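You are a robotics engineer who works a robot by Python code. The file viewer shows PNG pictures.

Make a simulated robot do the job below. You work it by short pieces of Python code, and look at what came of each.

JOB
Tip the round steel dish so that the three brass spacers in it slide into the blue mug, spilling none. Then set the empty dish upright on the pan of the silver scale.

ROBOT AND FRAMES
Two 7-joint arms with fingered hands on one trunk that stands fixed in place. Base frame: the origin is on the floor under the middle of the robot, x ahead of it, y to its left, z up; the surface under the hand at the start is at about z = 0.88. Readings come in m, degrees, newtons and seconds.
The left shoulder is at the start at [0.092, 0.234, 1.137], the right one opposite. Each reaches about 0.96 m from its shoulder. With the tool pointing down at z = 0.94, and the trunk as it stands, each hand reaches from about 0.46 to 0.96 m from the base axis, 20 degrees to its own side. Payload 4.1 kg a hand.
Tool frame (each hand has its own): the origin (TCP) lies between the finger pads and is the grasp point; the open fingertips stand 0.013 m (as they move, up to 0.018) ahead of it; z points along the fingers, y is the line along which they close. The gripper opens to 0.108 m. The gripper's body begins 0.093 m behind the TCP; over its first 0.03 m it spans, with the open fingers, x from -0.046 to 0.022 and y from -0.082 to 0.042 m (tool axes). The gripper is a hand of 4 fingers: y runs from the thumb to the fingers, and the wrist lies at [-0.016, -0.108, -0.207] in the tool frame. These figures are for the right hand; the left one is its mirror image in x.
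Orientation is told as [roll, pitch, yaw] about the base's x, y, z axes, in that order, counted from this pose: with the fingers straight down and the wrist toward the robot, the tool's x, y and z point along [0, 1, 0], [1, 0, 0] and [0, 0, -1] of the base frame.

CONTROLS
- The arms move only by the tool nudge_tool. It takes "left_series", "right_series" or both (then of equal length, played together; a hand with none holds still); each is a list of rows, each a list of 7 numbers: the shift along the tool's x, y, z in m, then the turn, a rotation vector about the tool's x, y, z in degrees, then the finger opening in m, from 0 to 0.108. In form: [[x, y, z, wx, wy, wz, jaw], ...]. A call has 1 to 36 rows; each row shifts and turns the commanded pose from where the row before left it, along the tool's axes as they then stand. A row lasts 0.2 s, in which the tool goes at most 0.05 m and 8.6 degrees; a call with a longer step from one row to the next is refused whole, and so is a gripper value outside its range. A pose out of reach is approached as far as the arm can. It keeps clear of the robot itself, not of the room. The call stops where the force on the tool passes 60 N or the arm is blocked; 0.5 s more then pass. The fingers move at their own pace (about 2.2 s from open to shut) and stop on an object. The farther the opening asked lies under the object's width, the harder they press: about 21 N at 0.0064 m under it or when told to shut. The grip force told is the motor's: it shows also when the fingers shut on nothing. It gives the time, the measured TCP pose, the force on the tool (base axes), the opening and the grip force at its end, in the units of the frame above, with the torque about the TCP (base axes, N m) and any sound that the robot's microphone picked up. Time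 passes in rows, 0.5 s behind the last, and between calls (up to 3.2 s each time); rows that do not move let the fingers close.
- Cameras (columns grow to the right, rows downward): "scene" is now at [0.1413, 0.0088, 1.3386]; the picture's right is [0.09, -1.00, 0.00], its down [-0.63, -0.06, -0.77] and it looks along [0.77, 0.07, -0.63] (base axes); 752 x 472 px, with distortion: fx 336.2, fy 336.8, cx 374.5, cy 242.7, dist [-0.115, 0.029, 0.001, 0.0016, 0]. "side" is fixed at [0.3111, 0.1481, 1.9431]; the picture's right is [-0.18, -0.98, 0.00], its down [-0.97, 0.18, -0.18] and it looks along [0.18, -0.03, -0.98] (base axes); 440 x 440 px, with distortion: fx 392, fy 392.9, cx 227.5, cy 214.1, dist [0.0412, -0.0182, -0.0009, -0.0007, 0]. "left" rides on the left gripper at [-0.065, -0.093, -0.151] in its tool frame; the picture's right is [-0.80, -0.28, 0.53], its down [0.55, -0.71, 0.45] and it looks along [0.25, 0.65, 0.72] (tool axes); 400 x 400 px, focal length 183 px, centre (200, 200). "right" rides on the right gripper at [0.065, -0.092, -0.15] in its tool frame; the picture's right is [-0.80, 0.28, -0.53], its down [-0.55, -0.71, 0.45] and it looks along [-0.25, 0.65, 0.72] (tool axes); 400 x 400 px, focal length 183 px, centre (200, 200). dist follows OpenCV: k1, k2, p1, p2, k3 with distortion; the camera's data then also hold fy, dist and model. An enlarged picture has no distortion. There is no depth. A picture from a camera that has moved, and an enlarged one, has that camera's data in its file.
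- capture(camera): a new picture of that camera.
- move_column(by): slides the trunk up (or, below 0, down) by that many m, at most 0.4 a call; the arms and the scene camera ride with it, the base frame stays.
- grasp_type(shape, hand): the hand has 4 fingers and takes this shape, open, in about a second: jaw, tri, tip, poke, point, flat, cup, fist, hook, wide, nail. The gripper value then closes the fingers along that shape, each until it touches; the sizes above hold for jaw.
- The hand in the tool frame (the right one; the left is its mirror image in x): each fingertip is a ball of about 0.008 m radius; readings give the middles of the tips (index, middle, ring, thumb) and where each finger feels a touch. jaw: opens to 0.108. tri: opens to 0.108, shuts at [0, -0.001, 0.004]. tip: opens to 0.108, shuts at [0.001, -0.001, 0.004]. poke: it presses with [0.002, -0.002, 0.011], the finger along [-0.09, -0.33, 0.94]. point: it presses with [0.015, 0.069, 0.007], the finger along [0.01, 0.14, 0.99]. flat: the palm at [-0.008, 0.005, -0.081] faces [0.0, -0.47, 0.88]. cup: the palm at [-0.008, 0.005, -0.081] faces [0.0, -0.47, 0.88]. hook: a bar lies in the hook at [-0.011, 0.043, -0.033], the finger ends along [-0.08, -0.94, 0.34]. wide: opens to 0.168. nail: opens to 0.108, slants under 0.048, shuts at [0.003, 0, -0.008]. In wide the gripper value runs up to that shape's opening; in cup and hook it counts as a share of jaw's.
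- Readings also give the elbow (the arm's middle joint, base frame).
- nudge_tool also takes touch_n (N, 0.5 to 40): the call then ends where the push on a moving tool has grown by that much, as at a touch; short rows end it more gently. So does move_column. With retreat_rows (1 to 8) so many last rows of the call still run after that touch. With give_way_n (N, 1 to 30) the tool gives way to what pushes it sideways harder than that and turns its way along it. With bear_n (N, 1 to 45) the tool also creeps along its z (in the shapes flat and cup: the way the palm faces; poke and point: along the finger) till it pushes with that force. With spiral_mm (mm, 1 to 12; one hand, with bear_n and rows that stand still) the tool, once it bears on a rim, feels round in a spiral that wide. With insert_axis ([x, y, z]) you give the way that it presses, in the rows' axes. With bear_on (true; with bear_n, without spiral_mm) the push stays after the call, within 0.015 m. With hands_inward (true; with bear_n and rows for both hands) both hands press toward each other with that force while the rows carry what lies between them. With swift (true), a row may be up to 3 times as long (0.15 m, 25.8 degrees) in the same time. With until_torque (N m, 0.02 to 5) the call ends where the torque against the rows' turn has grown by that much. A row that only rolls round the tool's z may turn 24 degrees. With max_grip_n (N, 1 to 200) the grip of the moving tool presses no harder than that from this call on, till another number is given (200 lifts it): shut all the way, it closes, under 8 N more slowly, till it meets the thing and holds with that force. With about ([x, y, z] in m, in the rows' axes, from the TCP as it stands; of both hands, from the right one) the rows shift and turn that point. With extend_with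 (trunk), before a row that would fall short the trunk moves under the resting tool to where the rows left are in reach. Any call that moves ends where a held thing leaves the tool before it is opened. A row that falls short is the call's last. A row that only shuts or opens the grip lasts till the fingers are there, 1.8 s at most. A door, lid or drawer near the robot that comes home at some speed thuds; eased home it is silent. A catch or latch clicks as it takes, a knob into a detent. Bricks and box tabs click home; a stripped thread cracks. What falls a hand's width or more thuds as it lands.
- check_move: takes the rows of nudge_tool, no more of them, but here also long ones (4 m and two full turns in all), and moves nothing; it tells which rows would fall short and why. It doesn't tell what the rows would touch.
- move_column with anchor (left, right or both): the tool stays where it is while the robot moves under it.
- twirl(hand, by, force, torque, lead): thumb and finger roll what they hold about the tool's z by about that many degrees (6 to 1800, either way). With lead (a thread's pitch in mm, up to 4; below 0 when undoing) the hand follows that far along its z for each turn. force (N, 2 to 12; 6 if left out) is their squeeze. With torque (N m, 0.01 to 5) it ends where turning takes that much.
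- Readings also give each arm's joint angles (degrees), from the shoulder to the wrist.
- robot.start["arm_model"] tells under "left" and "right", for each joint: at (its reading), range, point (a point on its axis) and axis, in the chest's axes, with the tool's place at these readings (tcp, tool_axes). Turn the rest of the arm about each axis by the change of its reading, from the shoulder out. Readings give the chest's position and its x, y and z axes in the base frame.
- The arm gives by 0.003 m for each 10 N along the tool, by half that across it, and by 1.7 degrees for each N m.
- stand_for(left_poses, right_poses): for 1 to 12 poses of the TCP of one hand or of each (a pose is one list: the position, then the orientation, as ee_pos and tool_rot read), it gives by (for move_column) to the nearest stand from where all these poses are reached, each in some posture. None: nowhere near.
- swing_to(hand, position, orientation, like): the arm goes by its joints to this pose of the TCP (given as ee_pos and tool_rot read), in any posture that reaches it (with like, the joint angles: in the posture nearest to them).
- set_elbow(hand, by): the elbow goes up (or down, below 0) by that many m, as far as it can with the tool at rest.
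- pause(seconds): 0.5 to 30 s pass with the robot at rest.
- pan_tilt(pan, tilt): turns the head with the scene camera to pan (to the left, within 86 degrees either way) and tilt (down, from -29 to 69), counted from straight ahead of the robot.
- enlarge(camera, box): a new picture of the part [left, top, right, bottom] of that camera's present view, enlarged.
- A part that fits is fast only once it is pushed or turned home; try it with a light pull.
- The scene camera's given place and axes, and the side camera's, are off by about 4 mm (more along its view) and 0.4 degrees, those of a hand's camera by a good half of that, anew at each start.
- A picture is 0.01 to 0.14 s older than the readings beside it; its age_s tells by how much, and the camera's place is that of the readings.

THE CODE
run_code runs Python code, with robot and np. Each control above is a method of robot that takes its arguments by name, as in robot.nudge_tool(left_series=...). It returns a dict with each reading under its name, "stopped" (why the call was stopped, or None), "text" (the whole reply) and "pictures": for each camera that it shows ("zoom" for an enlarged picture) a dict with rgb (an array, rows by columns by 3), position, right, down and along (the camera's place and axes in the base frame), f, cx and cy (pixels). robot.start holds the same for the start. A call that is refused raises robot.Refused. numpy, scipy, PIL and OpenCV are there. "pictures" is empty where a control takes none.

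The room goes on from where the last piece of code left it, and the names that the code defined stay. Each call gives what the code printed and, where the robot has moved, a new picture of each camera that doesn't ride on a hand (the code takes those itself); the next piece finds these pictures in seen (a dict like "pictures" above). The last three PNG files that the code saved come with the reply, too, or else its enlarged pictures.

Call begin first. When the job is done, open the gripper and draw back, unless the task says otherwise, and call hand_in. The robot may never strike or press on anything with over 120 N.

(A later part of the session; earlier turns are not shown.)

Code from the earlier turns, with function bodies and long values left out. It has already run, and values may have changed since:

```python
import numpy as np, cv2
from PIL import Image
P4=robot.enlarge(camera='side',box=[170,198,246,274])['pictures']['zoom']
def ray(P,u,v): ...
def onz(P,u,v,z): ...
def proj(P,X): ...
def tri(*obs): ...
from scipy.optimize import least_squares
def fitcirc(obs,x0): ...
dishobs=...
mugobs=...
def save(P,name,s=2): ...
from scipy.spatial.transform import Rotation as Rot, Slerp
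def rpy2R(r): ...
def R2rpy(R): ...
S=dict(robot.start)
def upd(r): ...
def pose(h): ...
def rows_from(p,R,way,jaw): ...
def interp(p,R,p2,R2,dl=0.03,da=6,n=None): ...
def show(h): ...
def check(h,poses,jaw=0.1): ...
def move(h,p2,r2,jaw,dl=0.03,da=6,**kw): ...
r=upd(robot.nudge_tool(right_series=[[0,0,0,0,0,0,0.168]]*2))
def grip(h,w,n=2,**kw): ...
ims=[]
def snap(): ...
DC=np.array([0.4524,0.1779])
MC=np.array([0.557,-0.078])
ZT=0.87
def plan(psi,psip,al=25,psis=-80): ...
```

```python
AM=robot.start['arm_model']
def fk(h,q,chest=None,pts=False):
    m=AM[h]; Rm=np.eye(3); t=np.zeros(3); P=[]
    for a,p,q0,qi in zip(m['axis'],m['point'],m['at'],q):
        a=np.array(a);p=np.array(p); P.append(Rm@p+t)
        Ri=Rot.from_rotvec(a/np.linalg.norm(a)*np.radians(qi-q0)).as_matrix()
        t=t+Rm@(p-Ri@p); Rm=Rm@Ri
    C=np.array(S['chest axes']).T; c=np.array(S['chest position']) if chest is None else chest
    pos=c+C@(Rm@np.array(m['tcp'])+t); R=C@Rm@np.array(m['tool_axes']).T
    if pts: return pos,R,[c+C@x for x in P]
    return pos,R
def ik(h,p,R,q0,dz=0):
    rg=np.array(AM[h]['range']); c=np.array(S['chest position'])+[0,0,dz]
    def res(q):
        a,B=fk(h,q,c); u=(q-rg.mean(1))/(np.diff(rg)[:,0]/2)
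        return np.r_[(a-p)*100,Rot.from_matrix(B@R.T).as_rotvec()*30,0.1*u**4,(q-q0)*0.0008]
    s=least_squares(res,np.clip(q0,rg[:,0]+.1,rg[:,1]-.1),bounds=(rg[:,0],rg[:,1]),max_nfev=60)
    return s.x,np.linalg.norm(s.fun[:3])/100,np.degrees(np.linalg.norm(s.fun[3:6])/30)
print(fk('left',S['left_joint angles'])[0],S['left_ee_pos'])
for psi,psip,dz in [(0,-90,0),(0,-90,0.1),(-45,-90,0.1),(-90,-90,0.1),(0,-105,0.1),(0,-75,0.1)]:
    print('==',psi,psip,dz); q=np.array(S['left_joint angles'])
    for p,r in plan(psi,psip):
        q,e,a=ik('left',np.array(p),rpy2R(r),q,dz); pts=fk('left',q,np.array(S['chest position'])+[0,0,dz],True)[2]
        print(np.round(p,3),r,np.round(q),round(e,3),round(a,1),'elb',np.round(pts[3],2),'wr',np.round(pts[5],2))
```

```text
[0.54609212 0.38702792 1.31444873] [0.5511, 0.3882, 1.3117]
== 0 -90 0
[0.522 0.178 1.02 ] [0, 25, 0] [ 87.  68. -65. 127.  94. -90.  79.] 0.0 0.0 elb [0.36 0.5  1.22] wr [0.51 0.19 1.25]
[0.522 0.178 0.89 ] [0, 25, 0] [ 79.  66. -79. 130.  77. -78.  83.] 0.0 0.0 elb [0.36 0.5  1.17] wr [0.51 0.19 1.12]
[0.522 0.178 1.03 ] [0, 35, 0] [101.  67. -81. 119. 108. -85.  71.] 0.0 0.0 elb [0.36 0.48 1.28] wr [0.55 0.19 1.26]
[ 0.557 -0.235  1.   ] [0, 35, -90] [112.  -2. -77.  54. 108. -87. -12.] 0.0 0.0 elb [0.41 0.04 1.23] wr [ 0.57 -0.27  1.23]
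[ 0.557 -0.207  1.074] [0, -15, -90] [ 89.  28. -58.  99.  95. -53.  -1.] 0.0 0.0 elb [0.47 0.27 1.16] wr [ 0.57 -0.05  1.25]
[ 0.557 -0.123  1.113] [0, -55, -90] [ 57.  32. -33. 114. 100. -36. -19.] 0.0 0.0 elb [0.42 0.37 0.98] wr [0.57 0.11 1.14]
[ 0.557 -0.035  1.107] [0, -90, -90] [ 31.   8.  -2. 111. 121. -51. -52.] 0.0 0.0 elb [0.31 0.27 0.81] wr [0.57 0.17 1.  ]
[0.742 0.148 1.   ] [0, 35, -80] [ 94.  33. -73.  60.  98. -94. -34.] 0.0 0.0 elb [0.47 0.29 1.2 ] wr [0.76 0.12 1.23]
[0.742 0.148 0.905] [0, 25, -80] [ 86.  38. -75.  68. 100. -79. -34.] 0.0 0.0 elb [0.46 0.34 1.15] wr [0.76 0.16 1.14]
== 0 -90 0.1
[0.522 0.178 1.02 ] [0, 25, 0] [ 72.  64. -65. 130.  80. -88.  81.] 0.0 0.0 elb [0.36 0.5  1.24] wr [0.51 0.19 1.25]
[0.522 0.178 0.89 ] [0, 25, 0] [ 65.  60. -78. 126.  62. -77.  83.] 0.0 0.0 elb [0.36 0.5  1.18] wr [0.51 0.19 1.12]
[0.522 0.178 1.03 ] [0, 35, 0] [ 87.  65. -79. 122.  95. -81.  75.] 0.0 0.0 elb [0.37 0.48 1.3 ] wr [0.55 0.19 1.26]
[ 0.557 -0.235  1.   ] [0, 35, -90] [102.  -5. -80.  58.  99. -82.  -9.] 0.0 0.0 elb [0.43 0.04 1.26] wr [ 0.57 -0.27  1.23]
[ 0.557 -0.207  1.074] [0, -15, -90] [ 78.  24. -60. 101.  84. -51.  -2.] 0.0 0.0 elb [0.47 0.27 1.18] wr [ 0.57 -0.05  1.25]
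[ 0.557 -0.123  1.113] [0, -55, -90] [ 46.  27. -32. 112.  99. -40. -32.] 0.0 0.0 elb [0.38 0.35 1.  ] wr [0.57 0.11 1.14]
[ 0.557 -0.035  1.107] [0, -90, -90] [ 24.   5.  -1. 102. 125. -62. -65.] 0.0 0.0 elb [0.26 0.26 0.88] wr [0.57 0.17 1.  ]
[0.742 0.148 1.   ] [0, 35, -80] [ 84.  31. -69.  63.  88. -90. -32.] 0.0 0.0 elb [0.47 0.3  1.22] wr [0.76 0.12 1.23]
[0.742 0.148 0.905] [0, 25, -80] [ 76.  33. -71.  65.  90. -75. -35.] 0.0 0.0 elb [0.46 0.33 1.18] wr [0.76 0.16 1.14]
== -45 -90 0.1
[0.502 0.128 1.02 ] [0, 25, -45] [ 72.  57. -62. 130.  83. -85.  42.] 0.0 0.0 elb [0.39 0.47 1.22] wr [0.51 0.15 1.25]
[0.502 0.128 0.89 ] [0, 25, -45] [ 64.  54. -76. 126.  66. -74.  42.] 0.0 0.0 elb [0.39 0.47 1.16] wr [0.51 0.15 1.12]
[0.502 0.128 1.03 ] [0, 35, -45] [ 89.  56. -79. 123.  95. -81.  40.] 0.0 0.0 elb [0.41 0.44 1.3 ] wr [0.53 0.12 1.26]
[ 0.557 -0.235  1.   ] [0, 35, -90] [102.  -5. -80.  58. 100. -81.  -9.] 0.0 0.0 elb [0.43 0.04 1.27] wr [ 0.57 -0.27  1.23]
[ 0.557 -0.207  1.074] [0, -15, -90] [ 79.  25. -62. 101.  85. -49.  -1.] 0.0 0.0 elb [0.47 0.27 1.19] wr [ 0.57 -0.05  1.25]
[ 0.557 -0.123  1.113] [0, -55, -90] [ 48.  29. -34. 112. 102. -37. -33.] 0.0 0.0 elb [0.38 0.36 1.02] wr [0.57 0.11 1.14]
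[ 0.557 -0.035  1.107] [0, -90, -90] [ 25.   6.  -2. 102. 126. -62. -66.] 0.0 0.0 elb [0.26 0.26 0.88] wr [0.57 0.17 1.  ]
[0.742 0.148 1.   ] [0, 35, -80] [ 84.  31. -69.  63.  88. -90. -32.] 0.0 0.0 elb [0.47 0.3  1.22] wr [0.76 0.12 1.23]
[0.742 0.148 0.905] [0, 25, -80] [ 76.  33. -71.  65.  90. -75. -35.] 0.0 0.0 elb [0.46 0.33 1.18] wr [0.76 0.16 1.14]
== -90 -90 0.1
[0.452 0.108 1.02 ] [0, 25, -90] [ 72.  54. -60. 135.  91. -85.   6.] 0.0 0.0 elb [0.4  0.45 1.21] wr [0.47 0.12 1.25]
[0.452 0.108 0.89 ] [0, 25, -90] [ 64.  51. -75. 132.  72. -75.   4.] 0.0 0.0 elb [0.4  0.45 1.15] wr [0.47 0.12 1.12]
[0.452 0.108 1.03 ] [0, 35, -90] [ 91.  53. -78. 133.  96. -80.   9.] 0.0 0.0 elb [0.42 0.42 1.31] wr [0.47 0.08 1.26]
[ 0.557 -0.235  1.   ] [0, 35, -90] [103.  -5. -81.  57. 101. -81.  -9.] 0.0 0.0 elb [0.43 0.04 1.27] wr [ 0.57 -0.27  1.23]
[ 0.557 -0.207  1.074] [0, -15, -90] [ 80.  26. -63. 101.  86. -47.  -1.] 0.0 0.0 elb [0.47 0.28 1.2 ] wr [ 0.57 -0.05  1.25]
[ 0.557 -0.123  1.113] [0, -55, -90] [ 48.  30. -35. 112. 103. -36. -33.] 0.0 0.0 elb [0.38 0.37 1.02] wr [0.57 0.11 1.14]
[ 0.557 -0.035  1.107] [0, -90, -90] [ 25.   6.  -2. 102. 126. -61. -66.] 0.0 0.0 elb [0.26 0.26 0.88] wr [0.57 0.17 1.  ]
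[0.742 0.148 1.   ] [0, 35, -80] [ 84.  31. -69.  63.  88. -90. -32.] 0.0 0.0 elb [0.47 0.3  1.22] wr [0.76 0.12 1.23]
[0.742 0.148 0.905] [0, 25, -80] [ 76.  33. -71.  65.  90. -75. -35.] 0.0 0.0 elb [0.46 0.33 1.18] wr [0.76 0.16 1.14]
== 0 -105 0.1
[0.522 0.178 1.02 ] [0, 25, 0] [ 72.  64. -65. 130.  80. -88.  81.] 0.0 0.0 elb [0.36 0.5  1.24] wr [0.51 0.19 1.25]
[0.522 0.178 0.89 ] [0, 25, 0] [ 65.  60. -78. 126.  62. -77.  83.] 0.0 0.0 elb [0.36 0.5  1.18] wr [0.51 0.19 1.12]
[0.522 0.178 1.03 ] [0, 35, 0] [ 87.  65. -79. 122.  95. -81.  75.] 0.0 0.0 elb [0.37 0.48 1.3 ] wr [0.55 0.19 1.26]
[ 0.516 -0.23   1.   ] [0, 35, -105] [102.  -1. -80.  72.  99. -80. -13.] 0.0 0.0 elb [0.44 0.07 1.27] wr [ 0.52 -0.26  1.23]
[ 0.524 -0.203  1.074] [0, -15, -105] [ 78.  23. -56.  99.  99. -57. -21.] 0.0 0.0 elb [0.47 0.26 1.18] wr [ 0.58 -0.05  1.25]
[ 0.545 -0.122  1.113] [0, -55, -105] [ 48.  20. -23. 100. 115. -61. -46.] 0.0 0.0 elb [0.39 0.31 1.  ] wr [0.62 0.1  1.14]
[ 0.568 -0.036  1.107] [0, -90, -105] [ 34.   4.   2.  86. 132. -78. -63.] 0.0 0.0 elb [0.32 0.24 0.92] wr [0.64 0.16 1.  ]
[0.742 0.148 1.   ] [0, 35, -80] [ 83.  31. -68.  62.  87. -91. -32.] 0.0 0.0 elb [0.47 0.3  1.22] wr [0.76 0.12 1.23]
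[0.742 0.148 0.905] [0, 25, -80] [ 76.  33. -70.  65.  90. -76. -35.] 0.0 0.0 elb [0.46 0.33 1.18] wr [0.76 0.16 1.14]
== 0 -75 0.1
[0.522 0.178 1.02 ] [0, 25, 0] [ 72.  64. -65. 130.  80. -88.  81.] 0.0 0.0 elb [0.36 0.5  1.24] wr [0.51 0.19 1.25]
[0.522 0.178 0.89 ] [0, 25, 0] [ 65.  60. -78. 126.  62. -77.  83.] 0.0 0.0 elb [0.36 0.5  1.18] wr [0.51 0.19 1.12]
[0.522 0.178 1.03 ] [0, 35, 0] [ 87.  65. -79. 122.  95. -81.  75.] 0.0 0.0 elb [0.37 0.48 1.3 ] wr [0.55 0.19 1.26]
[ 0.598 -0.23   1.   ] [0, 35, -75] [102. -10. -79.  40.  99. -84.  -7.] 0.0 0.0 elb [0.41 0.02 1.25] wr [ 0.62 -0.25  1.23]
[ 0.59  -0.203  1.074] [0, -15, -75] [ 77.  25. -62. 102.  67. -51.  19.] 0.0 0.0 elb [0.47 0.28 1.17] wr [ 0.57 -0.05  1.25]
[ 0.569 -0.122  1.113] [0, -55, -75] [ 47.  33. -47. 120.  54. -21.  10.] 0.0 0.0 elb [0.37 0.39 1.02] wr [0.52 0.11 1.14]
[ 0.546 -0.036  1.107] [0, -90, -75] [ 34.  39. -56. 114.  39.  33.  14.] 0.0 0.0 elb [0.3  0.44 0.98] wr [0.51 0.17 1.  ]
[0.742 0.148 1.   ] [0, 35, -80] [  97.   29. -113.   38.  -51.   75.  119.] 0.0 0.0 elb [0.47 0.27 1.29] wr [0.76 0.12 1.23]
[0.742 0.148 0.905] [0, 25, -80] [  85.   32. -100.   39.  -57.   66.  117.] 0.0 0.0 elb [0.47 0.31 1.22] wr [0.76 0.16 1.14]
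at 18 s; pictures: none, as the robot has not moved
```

```python
r=upd(robot.move_column(by=0.15)); show('left'); print(S['chest position'])
upd(robot.pan_tilt(pan=8,tilt=55))
move('left',[0.55,0.22,1.25],[0,10,0],0.04)
move('left',[0.53,0.178,1.0],[0,22,0],0.04)
grip('left',0.04)
L1=robot.capture(camera='left')['pictures']['left']; save(L1,'l.png')
print(S['chest position'])
```

```text
left pos [0.5518, 0.3885, 1.4611] rot [-0.1, 0.0, -0.1] F [0.2, 0.2, -1.0] T [0.02, -0.02, -0.02] w 0.1075 g 0.0 
  q [83.7, 77.6, -21.1, 104.4, 88.1, -114.2, 43.8] elbow [0.293, 0.542, 1.39] stopped None
[0.0042, -0.0013, 1.2674]
left pos [0.5486, 0.2219, 1.2491] rot [0.0, 10.0, 0.3] F [-0.1, 0.8, -0.1] T [-0.02, 0.01, 0.01] w 0.0388 g 0.1 
  q [79.8, 72.1, -46.3, 129.9, 86.3, -97.5, 74.6] elbow [0.328, 0.528, 1.3575] stopped None
left pos [0.5327, 0.1766, 1.0001] rot [0.3, 22.0, 0.1] F [-0.3, 0.3, -0.9] T [0.0, 0.02, 0.04] w 0.0388 g 0.1 
  q [59.8, 59.4, -62.8, 129.8, 64.1, -88.9, 80.5] elbow [0.3571, 0.5028, 1.2171] stopped None
0.04 0.0388 0.1 [[-0.0087, 0.0275, 0.0042], [0.0096, 0.0275, 0.0052], [0.0263, 0.0284, -0.0001], [0.0027, -0.0273, 0.0028]]
[0.0055, -0.0014, 1.2703]
at 28 s; pictures: scene, side, l.png
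```

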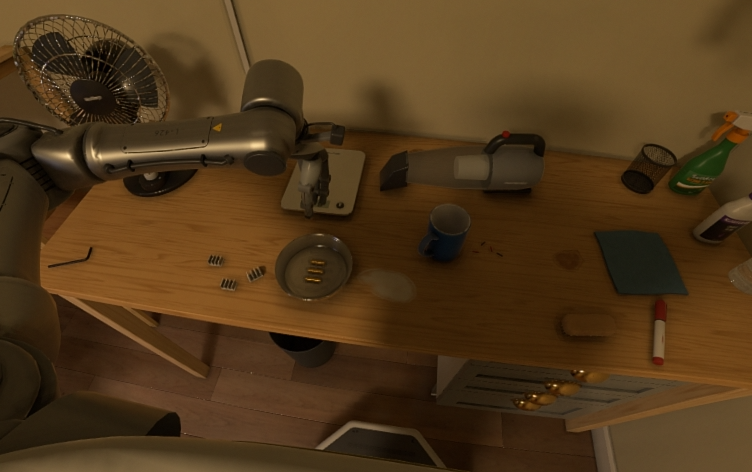

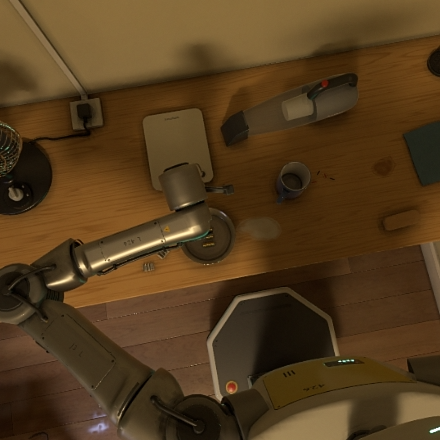

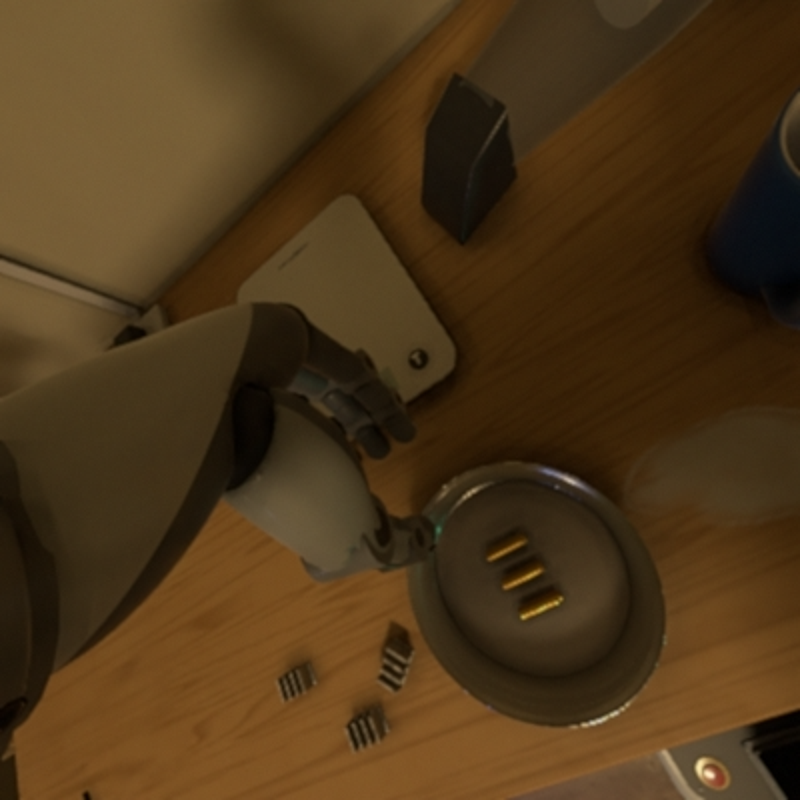

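```python
def zoom(cam,box,name=None,s=2,gam=0.6):
    P=robot.enlarge(camera=cam,box=box)['pictures']['zoom']
    if name:
        a=(255*(P['rgb']/255.)**gam).astype(np.uint8); im=Image.fromarray(a)
        im.resize((int(im.width*s),int(im.height*s)),Image.BICUBIC).save(name)
    return P
LA=zoom('left',[190,220,345,375],'a.png')
SA=zoom('scene',[260,222,370,312],'b.png',1)
SM=zoom('scene',[400,195,490,275],'c.png',1)
```

```text
at 28 s; pictures: a.png, b.png, c.png
```

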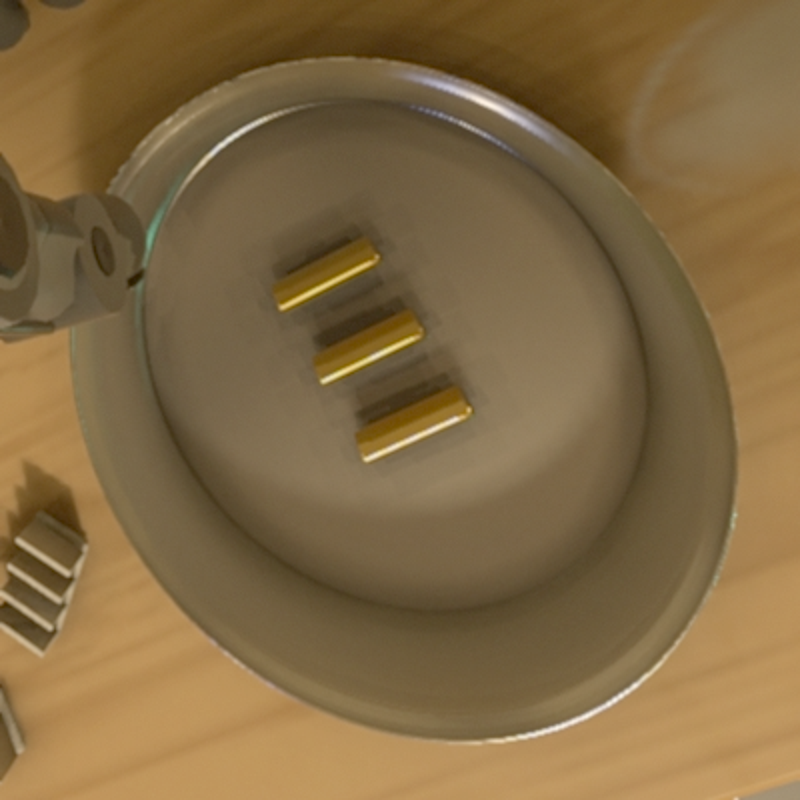

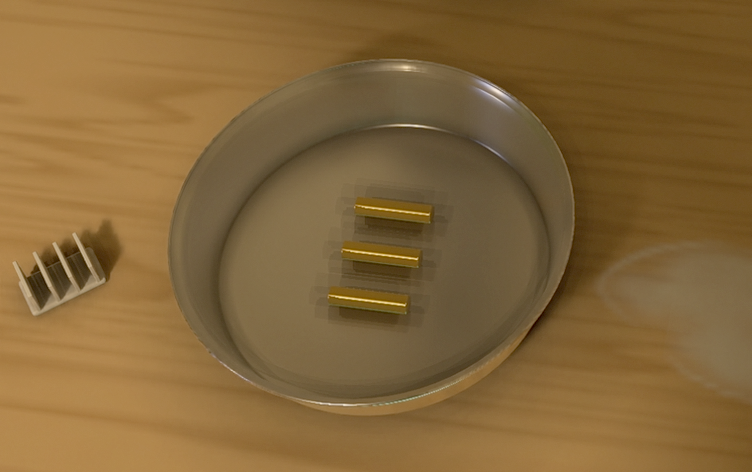

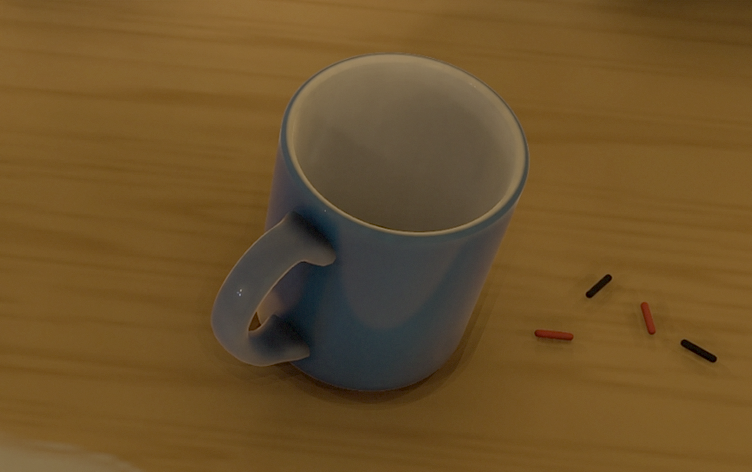

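```python
h2=lambda L:[(u/2,v/2) for u,v in L]
LArim=h2([(345,56),(200,94),(110,186),(69,335),(100,487),(200,630),(330,714),(475,744),(620,701),(720,572),(739,475),(700,300),(600,160),(480,85)])
LAfl=h2([(350,103),(215,150),(146,290),(175,443),(300,574),(440,611),(580,560),(647,400),(610,262),(500,145)])
SArim=[(400,59),(280,88),(200,158),(168,250),(200,340),(280,396),(360,407),(450,382),(540,315),(575,215),(545,128),(480,77)]
SAfl=[(400,126),(300,153),(219,285),(550,255),(500,157)]
print('rim all',fitcirc([(LA,LArim),(SA,SArim)]+dishobs,[0.45,0.18,0.9,0.075]))
print('rim L+scene',fitcirc([(LA,LArim),(SA,SArim)],[0.45,0.18,0.9,0.075]))
print('floor',fitcirc([(LA,LAfl),(SA,SAfl),(P4,[(83,227),(352,227),(217,93),(217,360)])],[0.45,0.18,0.87,0.065]))
SMrim=[(395,53),(320,73),(280,140),(320,208),(415,238),(495,218),(529,165),(490,88)]
print('mug',fitcirc([(SM,SMrim)]+mugobs,[0.55,-0.08,0.96,0.04]))
move('left',[0.555,0.085,0.99],[0,10,0],0.016)
move('left',[0.555,0.085,0.91],[0,10,0],0.016)
LB=zoom('left',[0,0,400,400],'a.png')
```

```text
rim all (array([0.4464089 , 0.17513997, 0.91041096, 0.07697738]), array([ 1.6,  1.7,  1.6,  2.4,  3.1,  3.3,  3.2,  3.6,  3.5,  2.7,  2.3,
        1.5,  1.9,  1.5, -3.1, -4.5, -4.2, -2.4, -1.4,  0.3,  1. ,  0.1,
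        1.3,  0.4, -1.2, -2.3, -1.9, -0.4, -0.9, -0.9, -0.6, -0.4, -1.6,
       -1.2, -2.2,  1.8, -4. ,  3.3, -6.6,  4.2, -6.8]))
rim L+scene (array([0.4449724 , 0.1742845 , 0.91137117, 0.077373  ]), array([ 2.1,  2.7,  2.7,  3.1,  3.1,  2.5,  1.6,  1.5,  1.1,  0.3,  0.1,
       -0.1,  1.1,  1.3, -2.7, -3.9, -3.9, -2.7, -2.2, -1. , -0.5, -1.5,
       -0.1, -0.6, -1.6, -2.2]))
floor (array([0.44637973, 0.17511711, 0.8814624 , 0.06474279]), array([ 0.3,  1.1,  1.2,  2.4,  2.7,  2.3,  2.4,  1.6,  1.1,  0.9, -3.7,
       -4. , -2.5,  1.3, -1.4,  1.7, -4.4,  4. , -7. ]))
mug (array([ 0.55697541, -0.07952285,  0.95795241,  0.04051948]), array([-2.4, -2.8,  0.1,  1.3,  0.6,  1.7,  1.8, -0.7, -0.2,  1.2,  1.4,
       -2.3, -0.3,  2.6,  2.6, -2.4, -1.1,  0.8,  1. , -2.9]))
left pos [0.5515, 0.0857, 0.9892] rot [-0.1, 10.0, -0.4] F [-0.4, -0.1, 0.1] T [0.04, 0.0, 0.0] w 0.0177 g 0.0 
  q [62.2, 46.6, -69.4, 129.0, 46.4, -92.6, 90.9] elbow [0.4017, 0.4365, 1.1814] stopped None
left pos [0.5547, 0.0842, 0.9097] rot [-0.1, 10.0, 0.2] F [-0.2, -0.1, -0.3] T [0.01, 0.01, 0.03] w 0.0151 g 0.1 
  q [56.1, 43.8, -75.2, 122.8, 36.5, -86.8, 90.6] elbow [0.3875, 0.4308, 1.1326] stopped None
at 30 s; pictures: scene, side, a.png
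```

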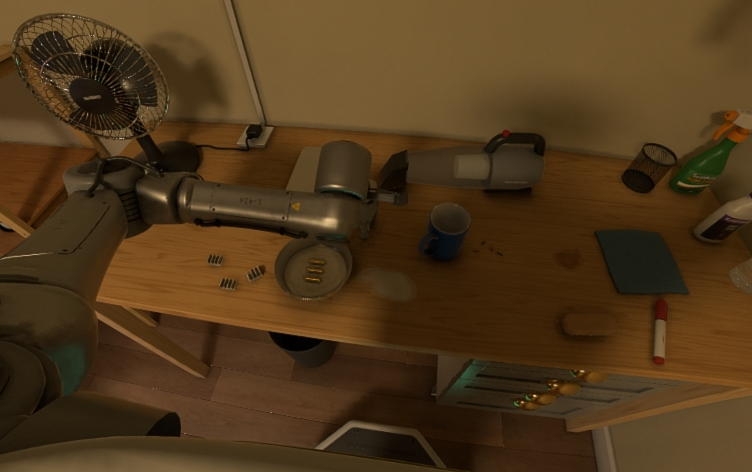

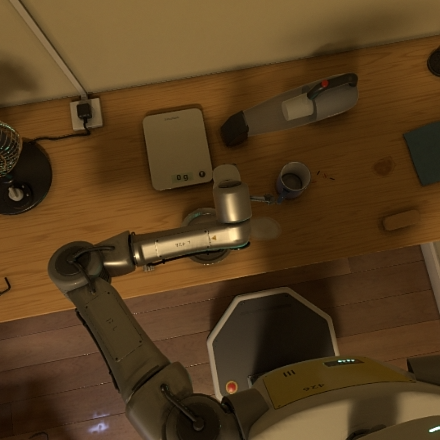

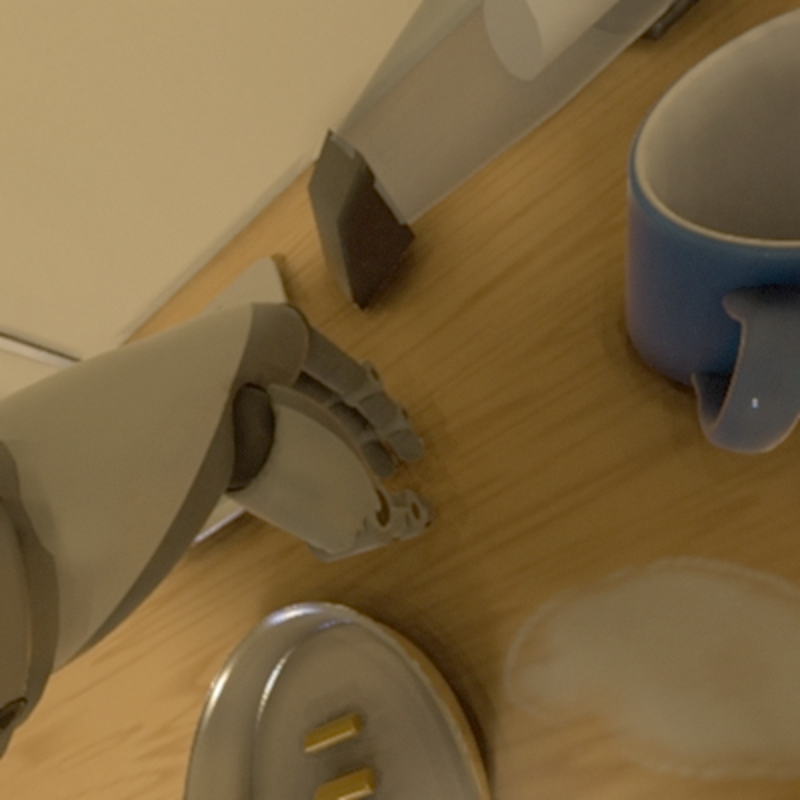

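```python
def tips(h):
    p,R=pose(h); return p+np.array(S[h+'_fingertips'])@R.T
r=move('left',[0.555,0.085,0.872],[0,10,0],0.016,dl=0.002,touch_n=2.0)
print(r['text']); print(tips('left'))
LC=zoom('left',[0,0,400,400],'a.png')
p,R=pose('left')
move('left',p+[0,0,0.03],R,0.016,dl=0.01)
```

```text
left pos [0.5572, 0.0849, 0.8954] rot [-0.2, 10.0, 0.2] F [-0.2, -0.5, 1.2] T [0.02, -0.02, -0.03] w 0.0151 g 0.1 
  q [54.9, 43.1, -75.9, 121.2, 34.9, -85.6, 90.2] elbow [0.3829, 0.4274, 1.1282] stopped stopped in row 11 (left hand): the force on the tool changed by as much as was asked; the commanded pose now lies on the row's line, as far along as the tool got
clock: 32.8
left_ee_pos: [0.5572, 0.0849, 0.8954]
left_tool_rot: [-0.2, 10.0, 0.2]
left_contact_force: [-0.2, -0.5, 1.2]
left_ft_torque: [0.02, -0.02, -0.03]
left_width: 0.0151
left_grip_force: 0.1
left_shape: jaw
left_fingertips: [[-0.0078, 0.0153, 0.0041], [0.0105, 0.0159, 0.0041], [0.0268, 0.0165, -0.0004], [-0.0005, -0.0166, 0.0037]]
left_touch: [[-0.0043, 0.0178, 0.013], -, -, -]
left_joint angles: [54.9, 43.1, -75.9, 121.2, 34.9, -85.6, 90.2]
left_elbow: [0.3829, 0.4274, 1.1282]
right_ee_pos: [0.5582, -0.4206, 1.3731]
right_tool_rot: [0.4, 0.3, 20.0]
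right_contact_force: [-0.1, 0.3, 0.9]
right_ft_torque: [0.01, 0.0, -0.03]
right_width: 0.0585
right_grip_force: 0.0
right_shape: jaw
right_fingertips: [[0.0087, 0.037, 0.0042], [-0.0095, 0.0376, 0.0037], [-0.0273, 0.0382, -0.0008], [-0.0043, -0.0377, 0.0028]]
right_joint angles: [70.6, 92.0, -26.7, 107.3, 103.0, -88.6, 20.4]
right_elbow: [0.2077, -0.5866, 1.3781]
left joints allow a turn about the tool's z of: [250.0, -80.0]
trunk travel left (down, up): [-0.775, 0.165]
chest position: [0.0043, -0.0022, 1.2674]
chest axes: [[1.0, 0.0, -0.0037], [0.0, 1.0, 0.0012], [0.0037, -0.0012, 1.0]]
head pan, tilt: [7.9, 55.0]
stopped in row 11 (left hand): the force on the tool changed by as much as was asked; the commanded pose now lies on the row's line, as far along as the tool got
[[0.57158752 0.07713591 0.88873231]
 [0.57210343 0.09543771 0.88856521]
 [0.57340889 0.11175798 0.8928366 ]
 [0.54021189 0.08432778 0.89464051]]
left pos [0.5571, 0.0832, 0.9264] rot [-0.2, 10.0, 0.2] F [0.3, -0.6, -0.6] T [0.0, 0.02, -0.01] w 0.0141 g 0.0 
  q [56.8, 44.0, -73.7, 123.9, 38.1, -88.3, 90.3] elbow [0.3912, 0.4334, 1.1429] stopped None
at 34 s; pictures: scene, side, a.png
```

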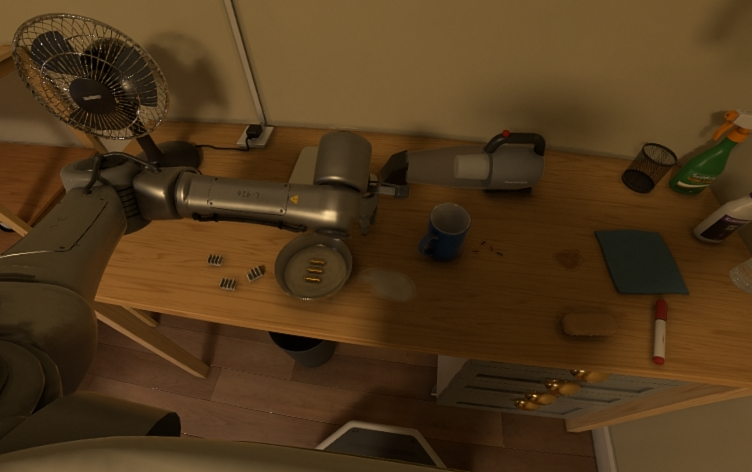

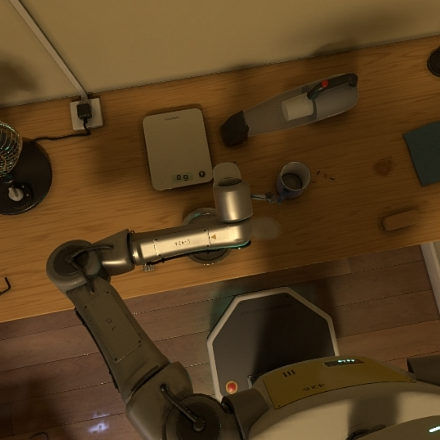

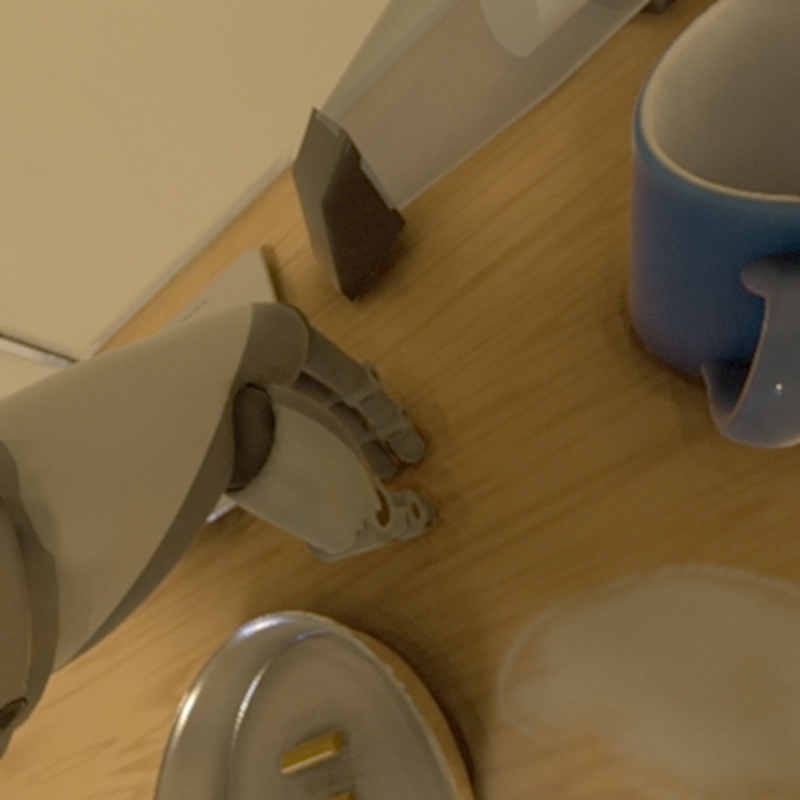

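```python
ZT=0.880
def fitz(P,pts,z):
    X=np.array([onz(P,u,v,z)[:2] for u,v in pts])
    s=least_squares(lambda p:np.hypot(*(X-p[:2]).T)-p[2],[*X.mean(0),0.05]); return np.round(s.x,4),round(float(np.std(s.fun))*1000,2)
for nm,P,a,b in [('L',LA,LArim,LAfl),('S',SA,SArim,SAfl),('side',P4,dishobs[1][1],[(83,227),(352,227),(217,93),(217,360)])]:
    print(nm,'floor',fitz(P,b,0.882),[fitz(P,a,z) for z in (0.908,0.912,0.916)])
for nm,P,a in [('S',SM,SMrim),('S0',*mugobs[0]),('side',*mugobs[1])]:
    print(nm,[fitz(P,a,z) for z in (0.96,0.97,0.98)])
move('left',[0.55,0.09,0.965],[0,15,0],0.03)
move('left',[0.52,0.175,0.955],[0,22,0],0.03)
grip('left',0.03)
show('left')
LD=zoom('left',[180,200,380,400],'a.png')
```

```text
L floor (array([0.4456, 0.1755, 0.0662]), 0.22) [(array([0.4451, 0.1763, 0.0801]), 0.26), (array([0.4459, 0.1753, 0.0789]), 0.25), (array([0.4467, 0.1744, 0.0777]), 0.25)]
S floor (array([0.4437, 0.1725, 0.0639]), 0.15) [(array([0.446 , 0.1739, 0.0758]), 0.41), (array([0.4437, 0.1727, 0.0753]), 0.4), (array([0.4415, 0.1715, 0.0748]), 0.4)]
side floor (array([0.4522, 0.1771, 0.0632]), 0.04) [(array([0.4521, 0.1772, 0.0757]), 0.19), (array([0.4515, 0.1771, 0.0755]), 0.18), (array([0.451 , 0.177 , 0.0752]), 0.18)]
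S [(array([ 0.5534, -0.0801,  0.0402]), 0.72), (array([ 0.545 , -0.0783,  0.0394]), 0.7), (array([ 0.5366, -0.0766,  0.0386]), 0.69)]
S0 [(array([ 0.5564, -0.0798,  0.0408]), 0.73), (array([ 0.5455, -0.0774,  0.0397]), 0.72), (array([ 0.5345, -0.0751,  0.0386]), 0.7)]
side [(array([ 0.5564, -0.0762,  0.04  ]), 0.54), (array([ 0.5539, -0.0739,  0.0396]), 0.54), (array([ 0.5514, -0.0717,  0.0392]), 0.53)]
left pos [0.5466, 0.0893, 0.9656] rot [0.1, 14.9, -0.1] F [0.1, 0.1, 0.4] T [0.01, -0.01, 0.01] w 0.0259 g 0.1 
  q [60.2, 45.9, -69.0, 126.1, 49.3, -91.6, 88.6] elbow [0.3965, 0.4366, 1.1672] stopped None
left pos [0.5231, 0.1794, 0.9538] rot [0.0, 22.0, -0.4] F [0.0, 0.5, 0.4] T [-0.02, -0.02, 0.0] w 0.0257 g 0.0 
  q [55.7, 58.7, -65.9, 129.4, 58.2, -85.8, 80.7] elbow [0.3467, 0.5085, 1.1898] stopped None
0.03 0.0257 0.1 [[-0.008, 0.0238, 0.005], [0.0106, 0.023, 0.0041], [0.0273, 0.0234, -0.0001], [0.0007, -0.0228, 0.0044]]
left pos [0.5233, 0.1791, 0.954] rot [0.1, 22.0, -0.3] F [0.9, 0.4, -0.1] T [0.02, 0.0, 0.01] w 0.0257 g 0.1 
  q [55.8, 58.6, -65.9, 129.4, 58.2, -85.9, 80.7] elbow [0.3498, 0.5073, 1.1918] stopped None
at 36 s; pictures: scene, side, a.png
```

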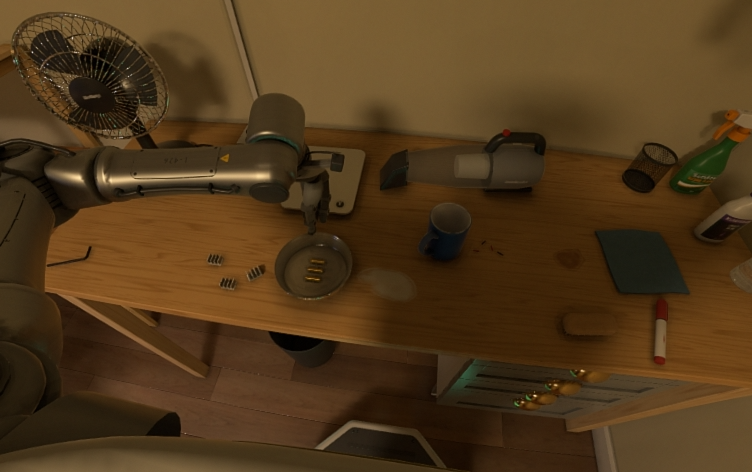

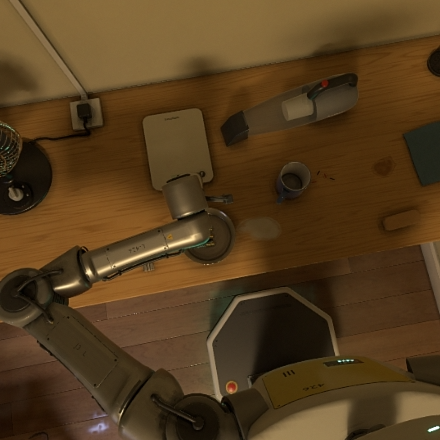

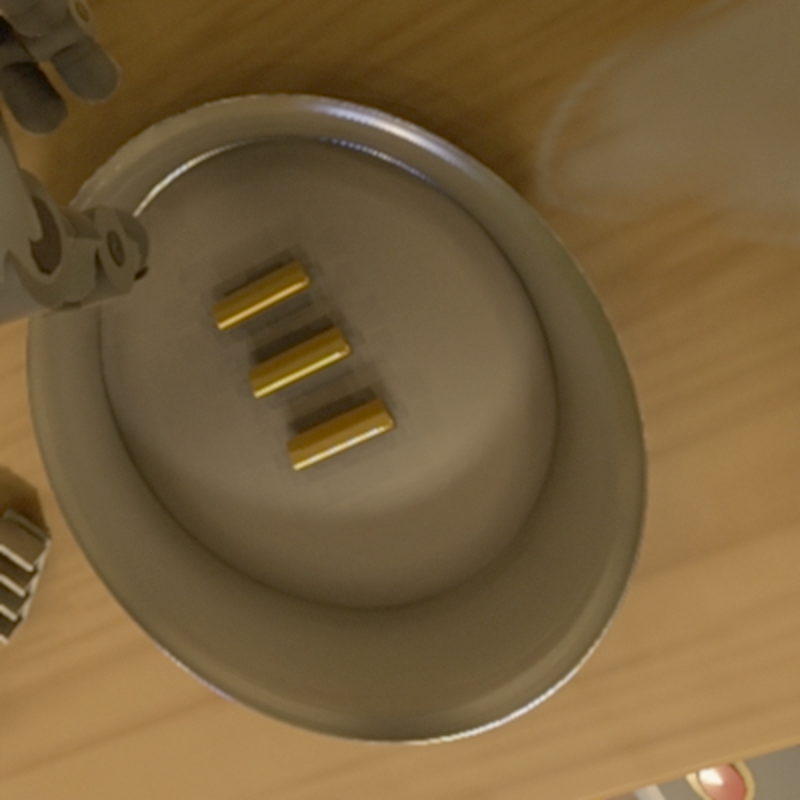

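```python
LDrim=h2([(280,93),(170,119),(80,193),(27,350),(45,475),(120,610),(250,705),(410,744),(550,695),(630,580),(648,480),(620,345),(540,215),(420,127)])
LDfl=h2([(290,139),(200,158),(140,211),(101,340),(130,465),(230,570),(370,608),(500,553),(556,410),(525,280),(440,190)])
print(fitz(LD,LDfl,0.882),[fitz(LD,LDrim,z) for z in (0.908,0.912,0.916,0.92)])
print(fitcirc([(LA,LArim),(LD,LDrim)],[0.45,0.18,0.91,0.075]))
print(fitcirc([(LA,LAfl),(LD,LDfl)],[0.45,0.18,0.88,0.065]))
LBrim=h2([(310,601),(250,633),(210,700),(400,637),(460,722),(487,790)])
print(fitcirc([(LA,LArim),(LD,LDrim),(LB,LBrim)],[0.45,0.18,0.91,0.075]))
for a,b,c in [((326,274),(262,295),(333,733)),((369,347),(300,361),(343,785)),((413,424),(342,435),None)]:
    print(tri((LA,a[0]/2,a[1]/2),(LD,b[0]/2,b[1]/2)), None if c is None else tri((LA,a[0]/2,a[1]/2),(LD,b[0]/2,b[1]/2),(LB,c[0]/2,c[1]/2)))
print(proj(LD,tips('left'))*2)
print(proj(SA,[[0.4437,0.1727,0.912]]))
SB=zoom('scene',[270,160,370,250],'b.png',1)
print(proj(SB,tips('left')))
```

```text
(array([0.4478, 0.1761, 0.067 ]), 0.72) [(array([0.4472, 0.1772, 0.081 ]), 0.45), (array([0.4481, 0.1761, 0.0795]), 0.44), (array([0.4489, 0.1749, 0.078 ]), 0.43), (array([0.4498, 0.1738, 0.0766]), 0.42)]
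(array([0.44869619, 0.1735781 , 0.92006524, 0.07653847]), array([-0.6, -1. , -1.4, -0.9, -0.2,  0.3,  0.5,  1.2,  1.5,  0.9,  0.7,
       -0.1,  0.2, -0.5,  1.5,  0.9,  0.6,  0.4,  0.6,  0.6, -1.4, -0.9,
       -0.9, -1.2, -0.9, -0.8,  0.2,  0.7]))
(array([0.45029958, 0.17144722, 0.90059483, 0.0620288 ]), array([-1.3, -0.9, -1. ,  0.3,  0.8,  0.9,  1.2,  0.7,  0.1, -0.3,  0.6,
        1.2,  0.4, -0.4,  1. , -0.2, -1.6, -1.8, -1. ,  0.9,  0.4]))
(array([0.44832376, 0.17426694, 0.9173893 , 0.07751867]), array([-1. , -1.3, -1.8, -1.2, -0.4,  0.2,  0.4,  1.2,  1.5,  0.9,  0.6,
       -0.2,  0. , -0.7,  1.3,  0.7,  0.4,  0.4,  0.6,  0.8, -1.2, -0.6,
       -0.7, -1.1, -0.9, -0.9,  0.1,  0.5,  1.4,  0.8, -0.2,  0.9, -0.1,
       -0.4]))
[0.47211743 0.16717862 0.92133005] [0.4697824  0.17303468 0.89677262]
[0.44965067 0.17245741 0.89913286] [0.45044806 0.17267451 0.89825728]
[0.42118878 0.17976453 0.86947702] None
[[ 98.26774318  74.39466617]
 [ 44.27447158 109.89855581]
 [-10.83626161 133.7846488 ]
 [126.03516314 243.74810702]]
[[373.13815681 221.36316796]]
[[400.69707799 288.23945191]
 [353.74169515 281.88999468]
 [311.993486   267.21792807]
 [345.04161704 343.3251877 ]]
at 36 s; pictures: b.png
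```

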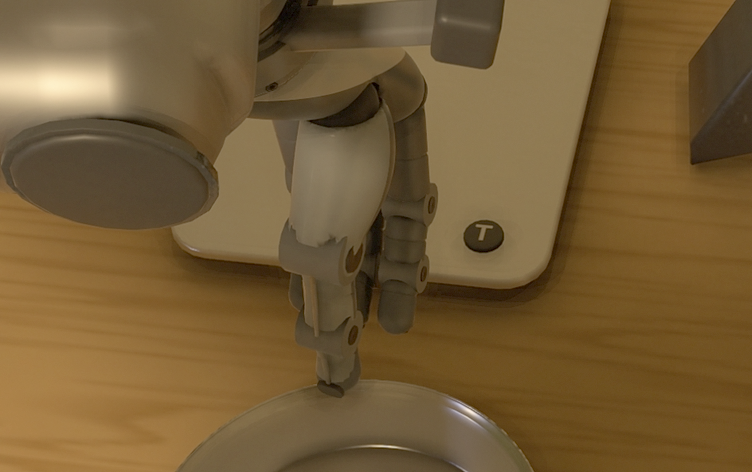

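```python
r=move('left',[0.527,0.171,0.925],[0,22,0],0.03,dl=0.005,touch_n=2.0)
print(tips('left'))
LE=zoom('left',[150,170,330,350],'a.png')
SE=zoom('scene',[275,200,365,280],'b.png',1)
print(proj(LE,tips('left'))*2, proj(SE,tips('left')))
```

```text
left pos [0.5266, 0.1669, 0.924] rot [0.1, 22.1, 0.3] F [-0.1, -0.3, 0.5] T [0.01, -0.01, -0.04] w 0.0257 g 0.1 
  q [53.9, 55.6, -67.9, 126.7, 54.3, -85.0, 81.3] elbow [0.3546, 0.4926, 1.1686] stopped None
[[0.54680658 0.15901443 0.91040029]
 [0.54631879 0.17761053 0.91156522]
 [0.54819308 0.19431322 0.91533315]
 [0.50381683 0.16748839 0.92850233]]
[[242.56868486 207.62857087]
 [182.78937463 247.2044257 ]
 [121.7516045  273.83528622]
 [273.71250294 393.88007417]] [[446.41426245 137.04089572]
 [395.06012586 130.51708445]
 [349.38608299 114.92615614]
 [389.63945648 200.06781779]]
at 38 s; pictures: scene, side, a.png, b.png
```

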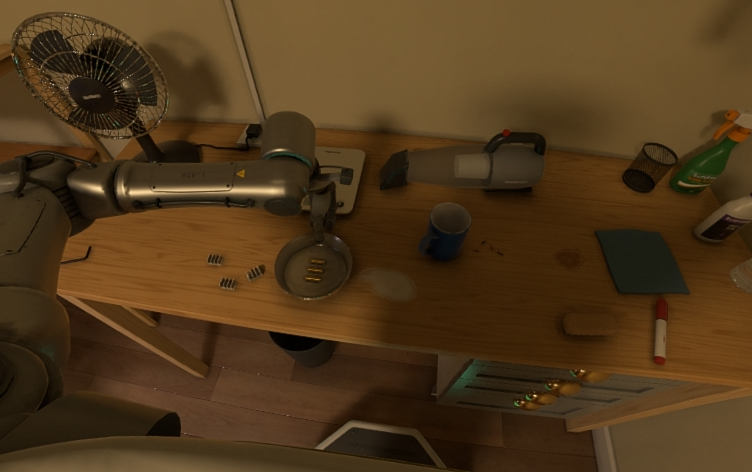

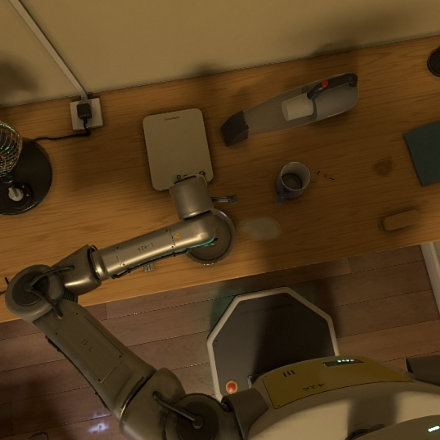

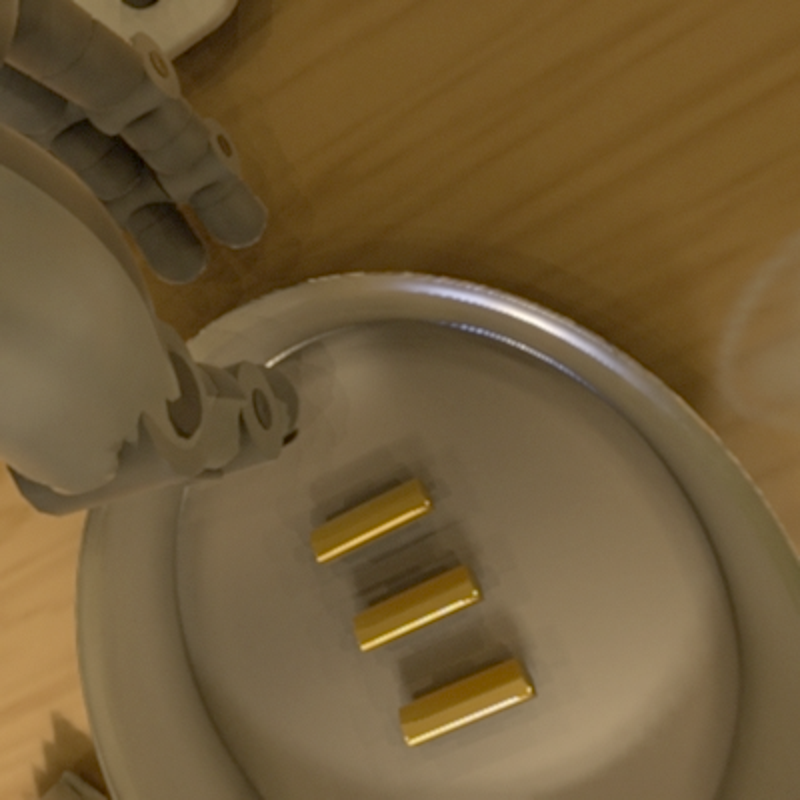

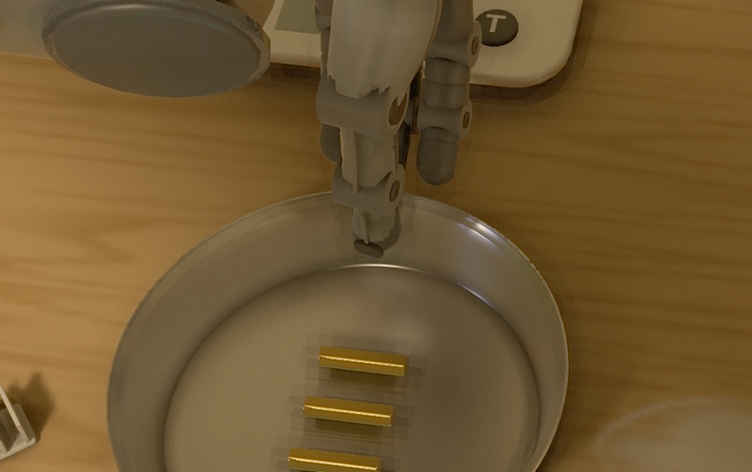

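```python
r=move('left',[0.5225,0.172,0.9065],[0,22,0],0.03,dl=0.003,touch_n=2.0)
grip('left',0.016)
show('left'); print(tips('left'),r.get('left_touch'))
LE=zoom('left',[150,170,330,350],'a.png')
SE=zoom('scene',[275,200,365,280],'b.png',1)
```

```text
left pos [0.5204, 0.1739, 0.9078] rot [0.0, 22.1, 0.3] F [-0.4, -0.2, -0.4] T [0.0, -0.01, 0.0] w 0.0257 g 0.0 
  q [51.9, 55.7, -68.8, 126.3, 51.9, -83.7, 81.1] elbow [0.3453, 0.4952, 1.1559] stopped None
0.016 0.0151 0.0 [[-0.0075, 0.0148, 0.0042], [0.0108, 0.0163, 0.0058], [0.0269, 0.0161, -0.0003], [0.0003, -0.0173, 0.0043]]
left pos [0.5203, 0.1739, 0.9077] rot [0.0, 22.1, 0.3] F [0.1, -0.2, -0.1] T [-0.03, 0.01, 0.01] w 0.0151 g 0.0 
  q [51.9, 55.7, -68.8, 126.3, 51.9, -83.7, 81.1] elbow [0.3453, 0.4952, 1.1559] stopped None
[[0.53247159 0.16646363 0.89824046]
 [0.53316359 0.1847675  0.89619368]
 [0.53518892 0.20087833 0.90192075]
 [0.50265196 0.1741076  0.91022461]] None
at 41 s; pictures: scene, side, a.png, b.png
```

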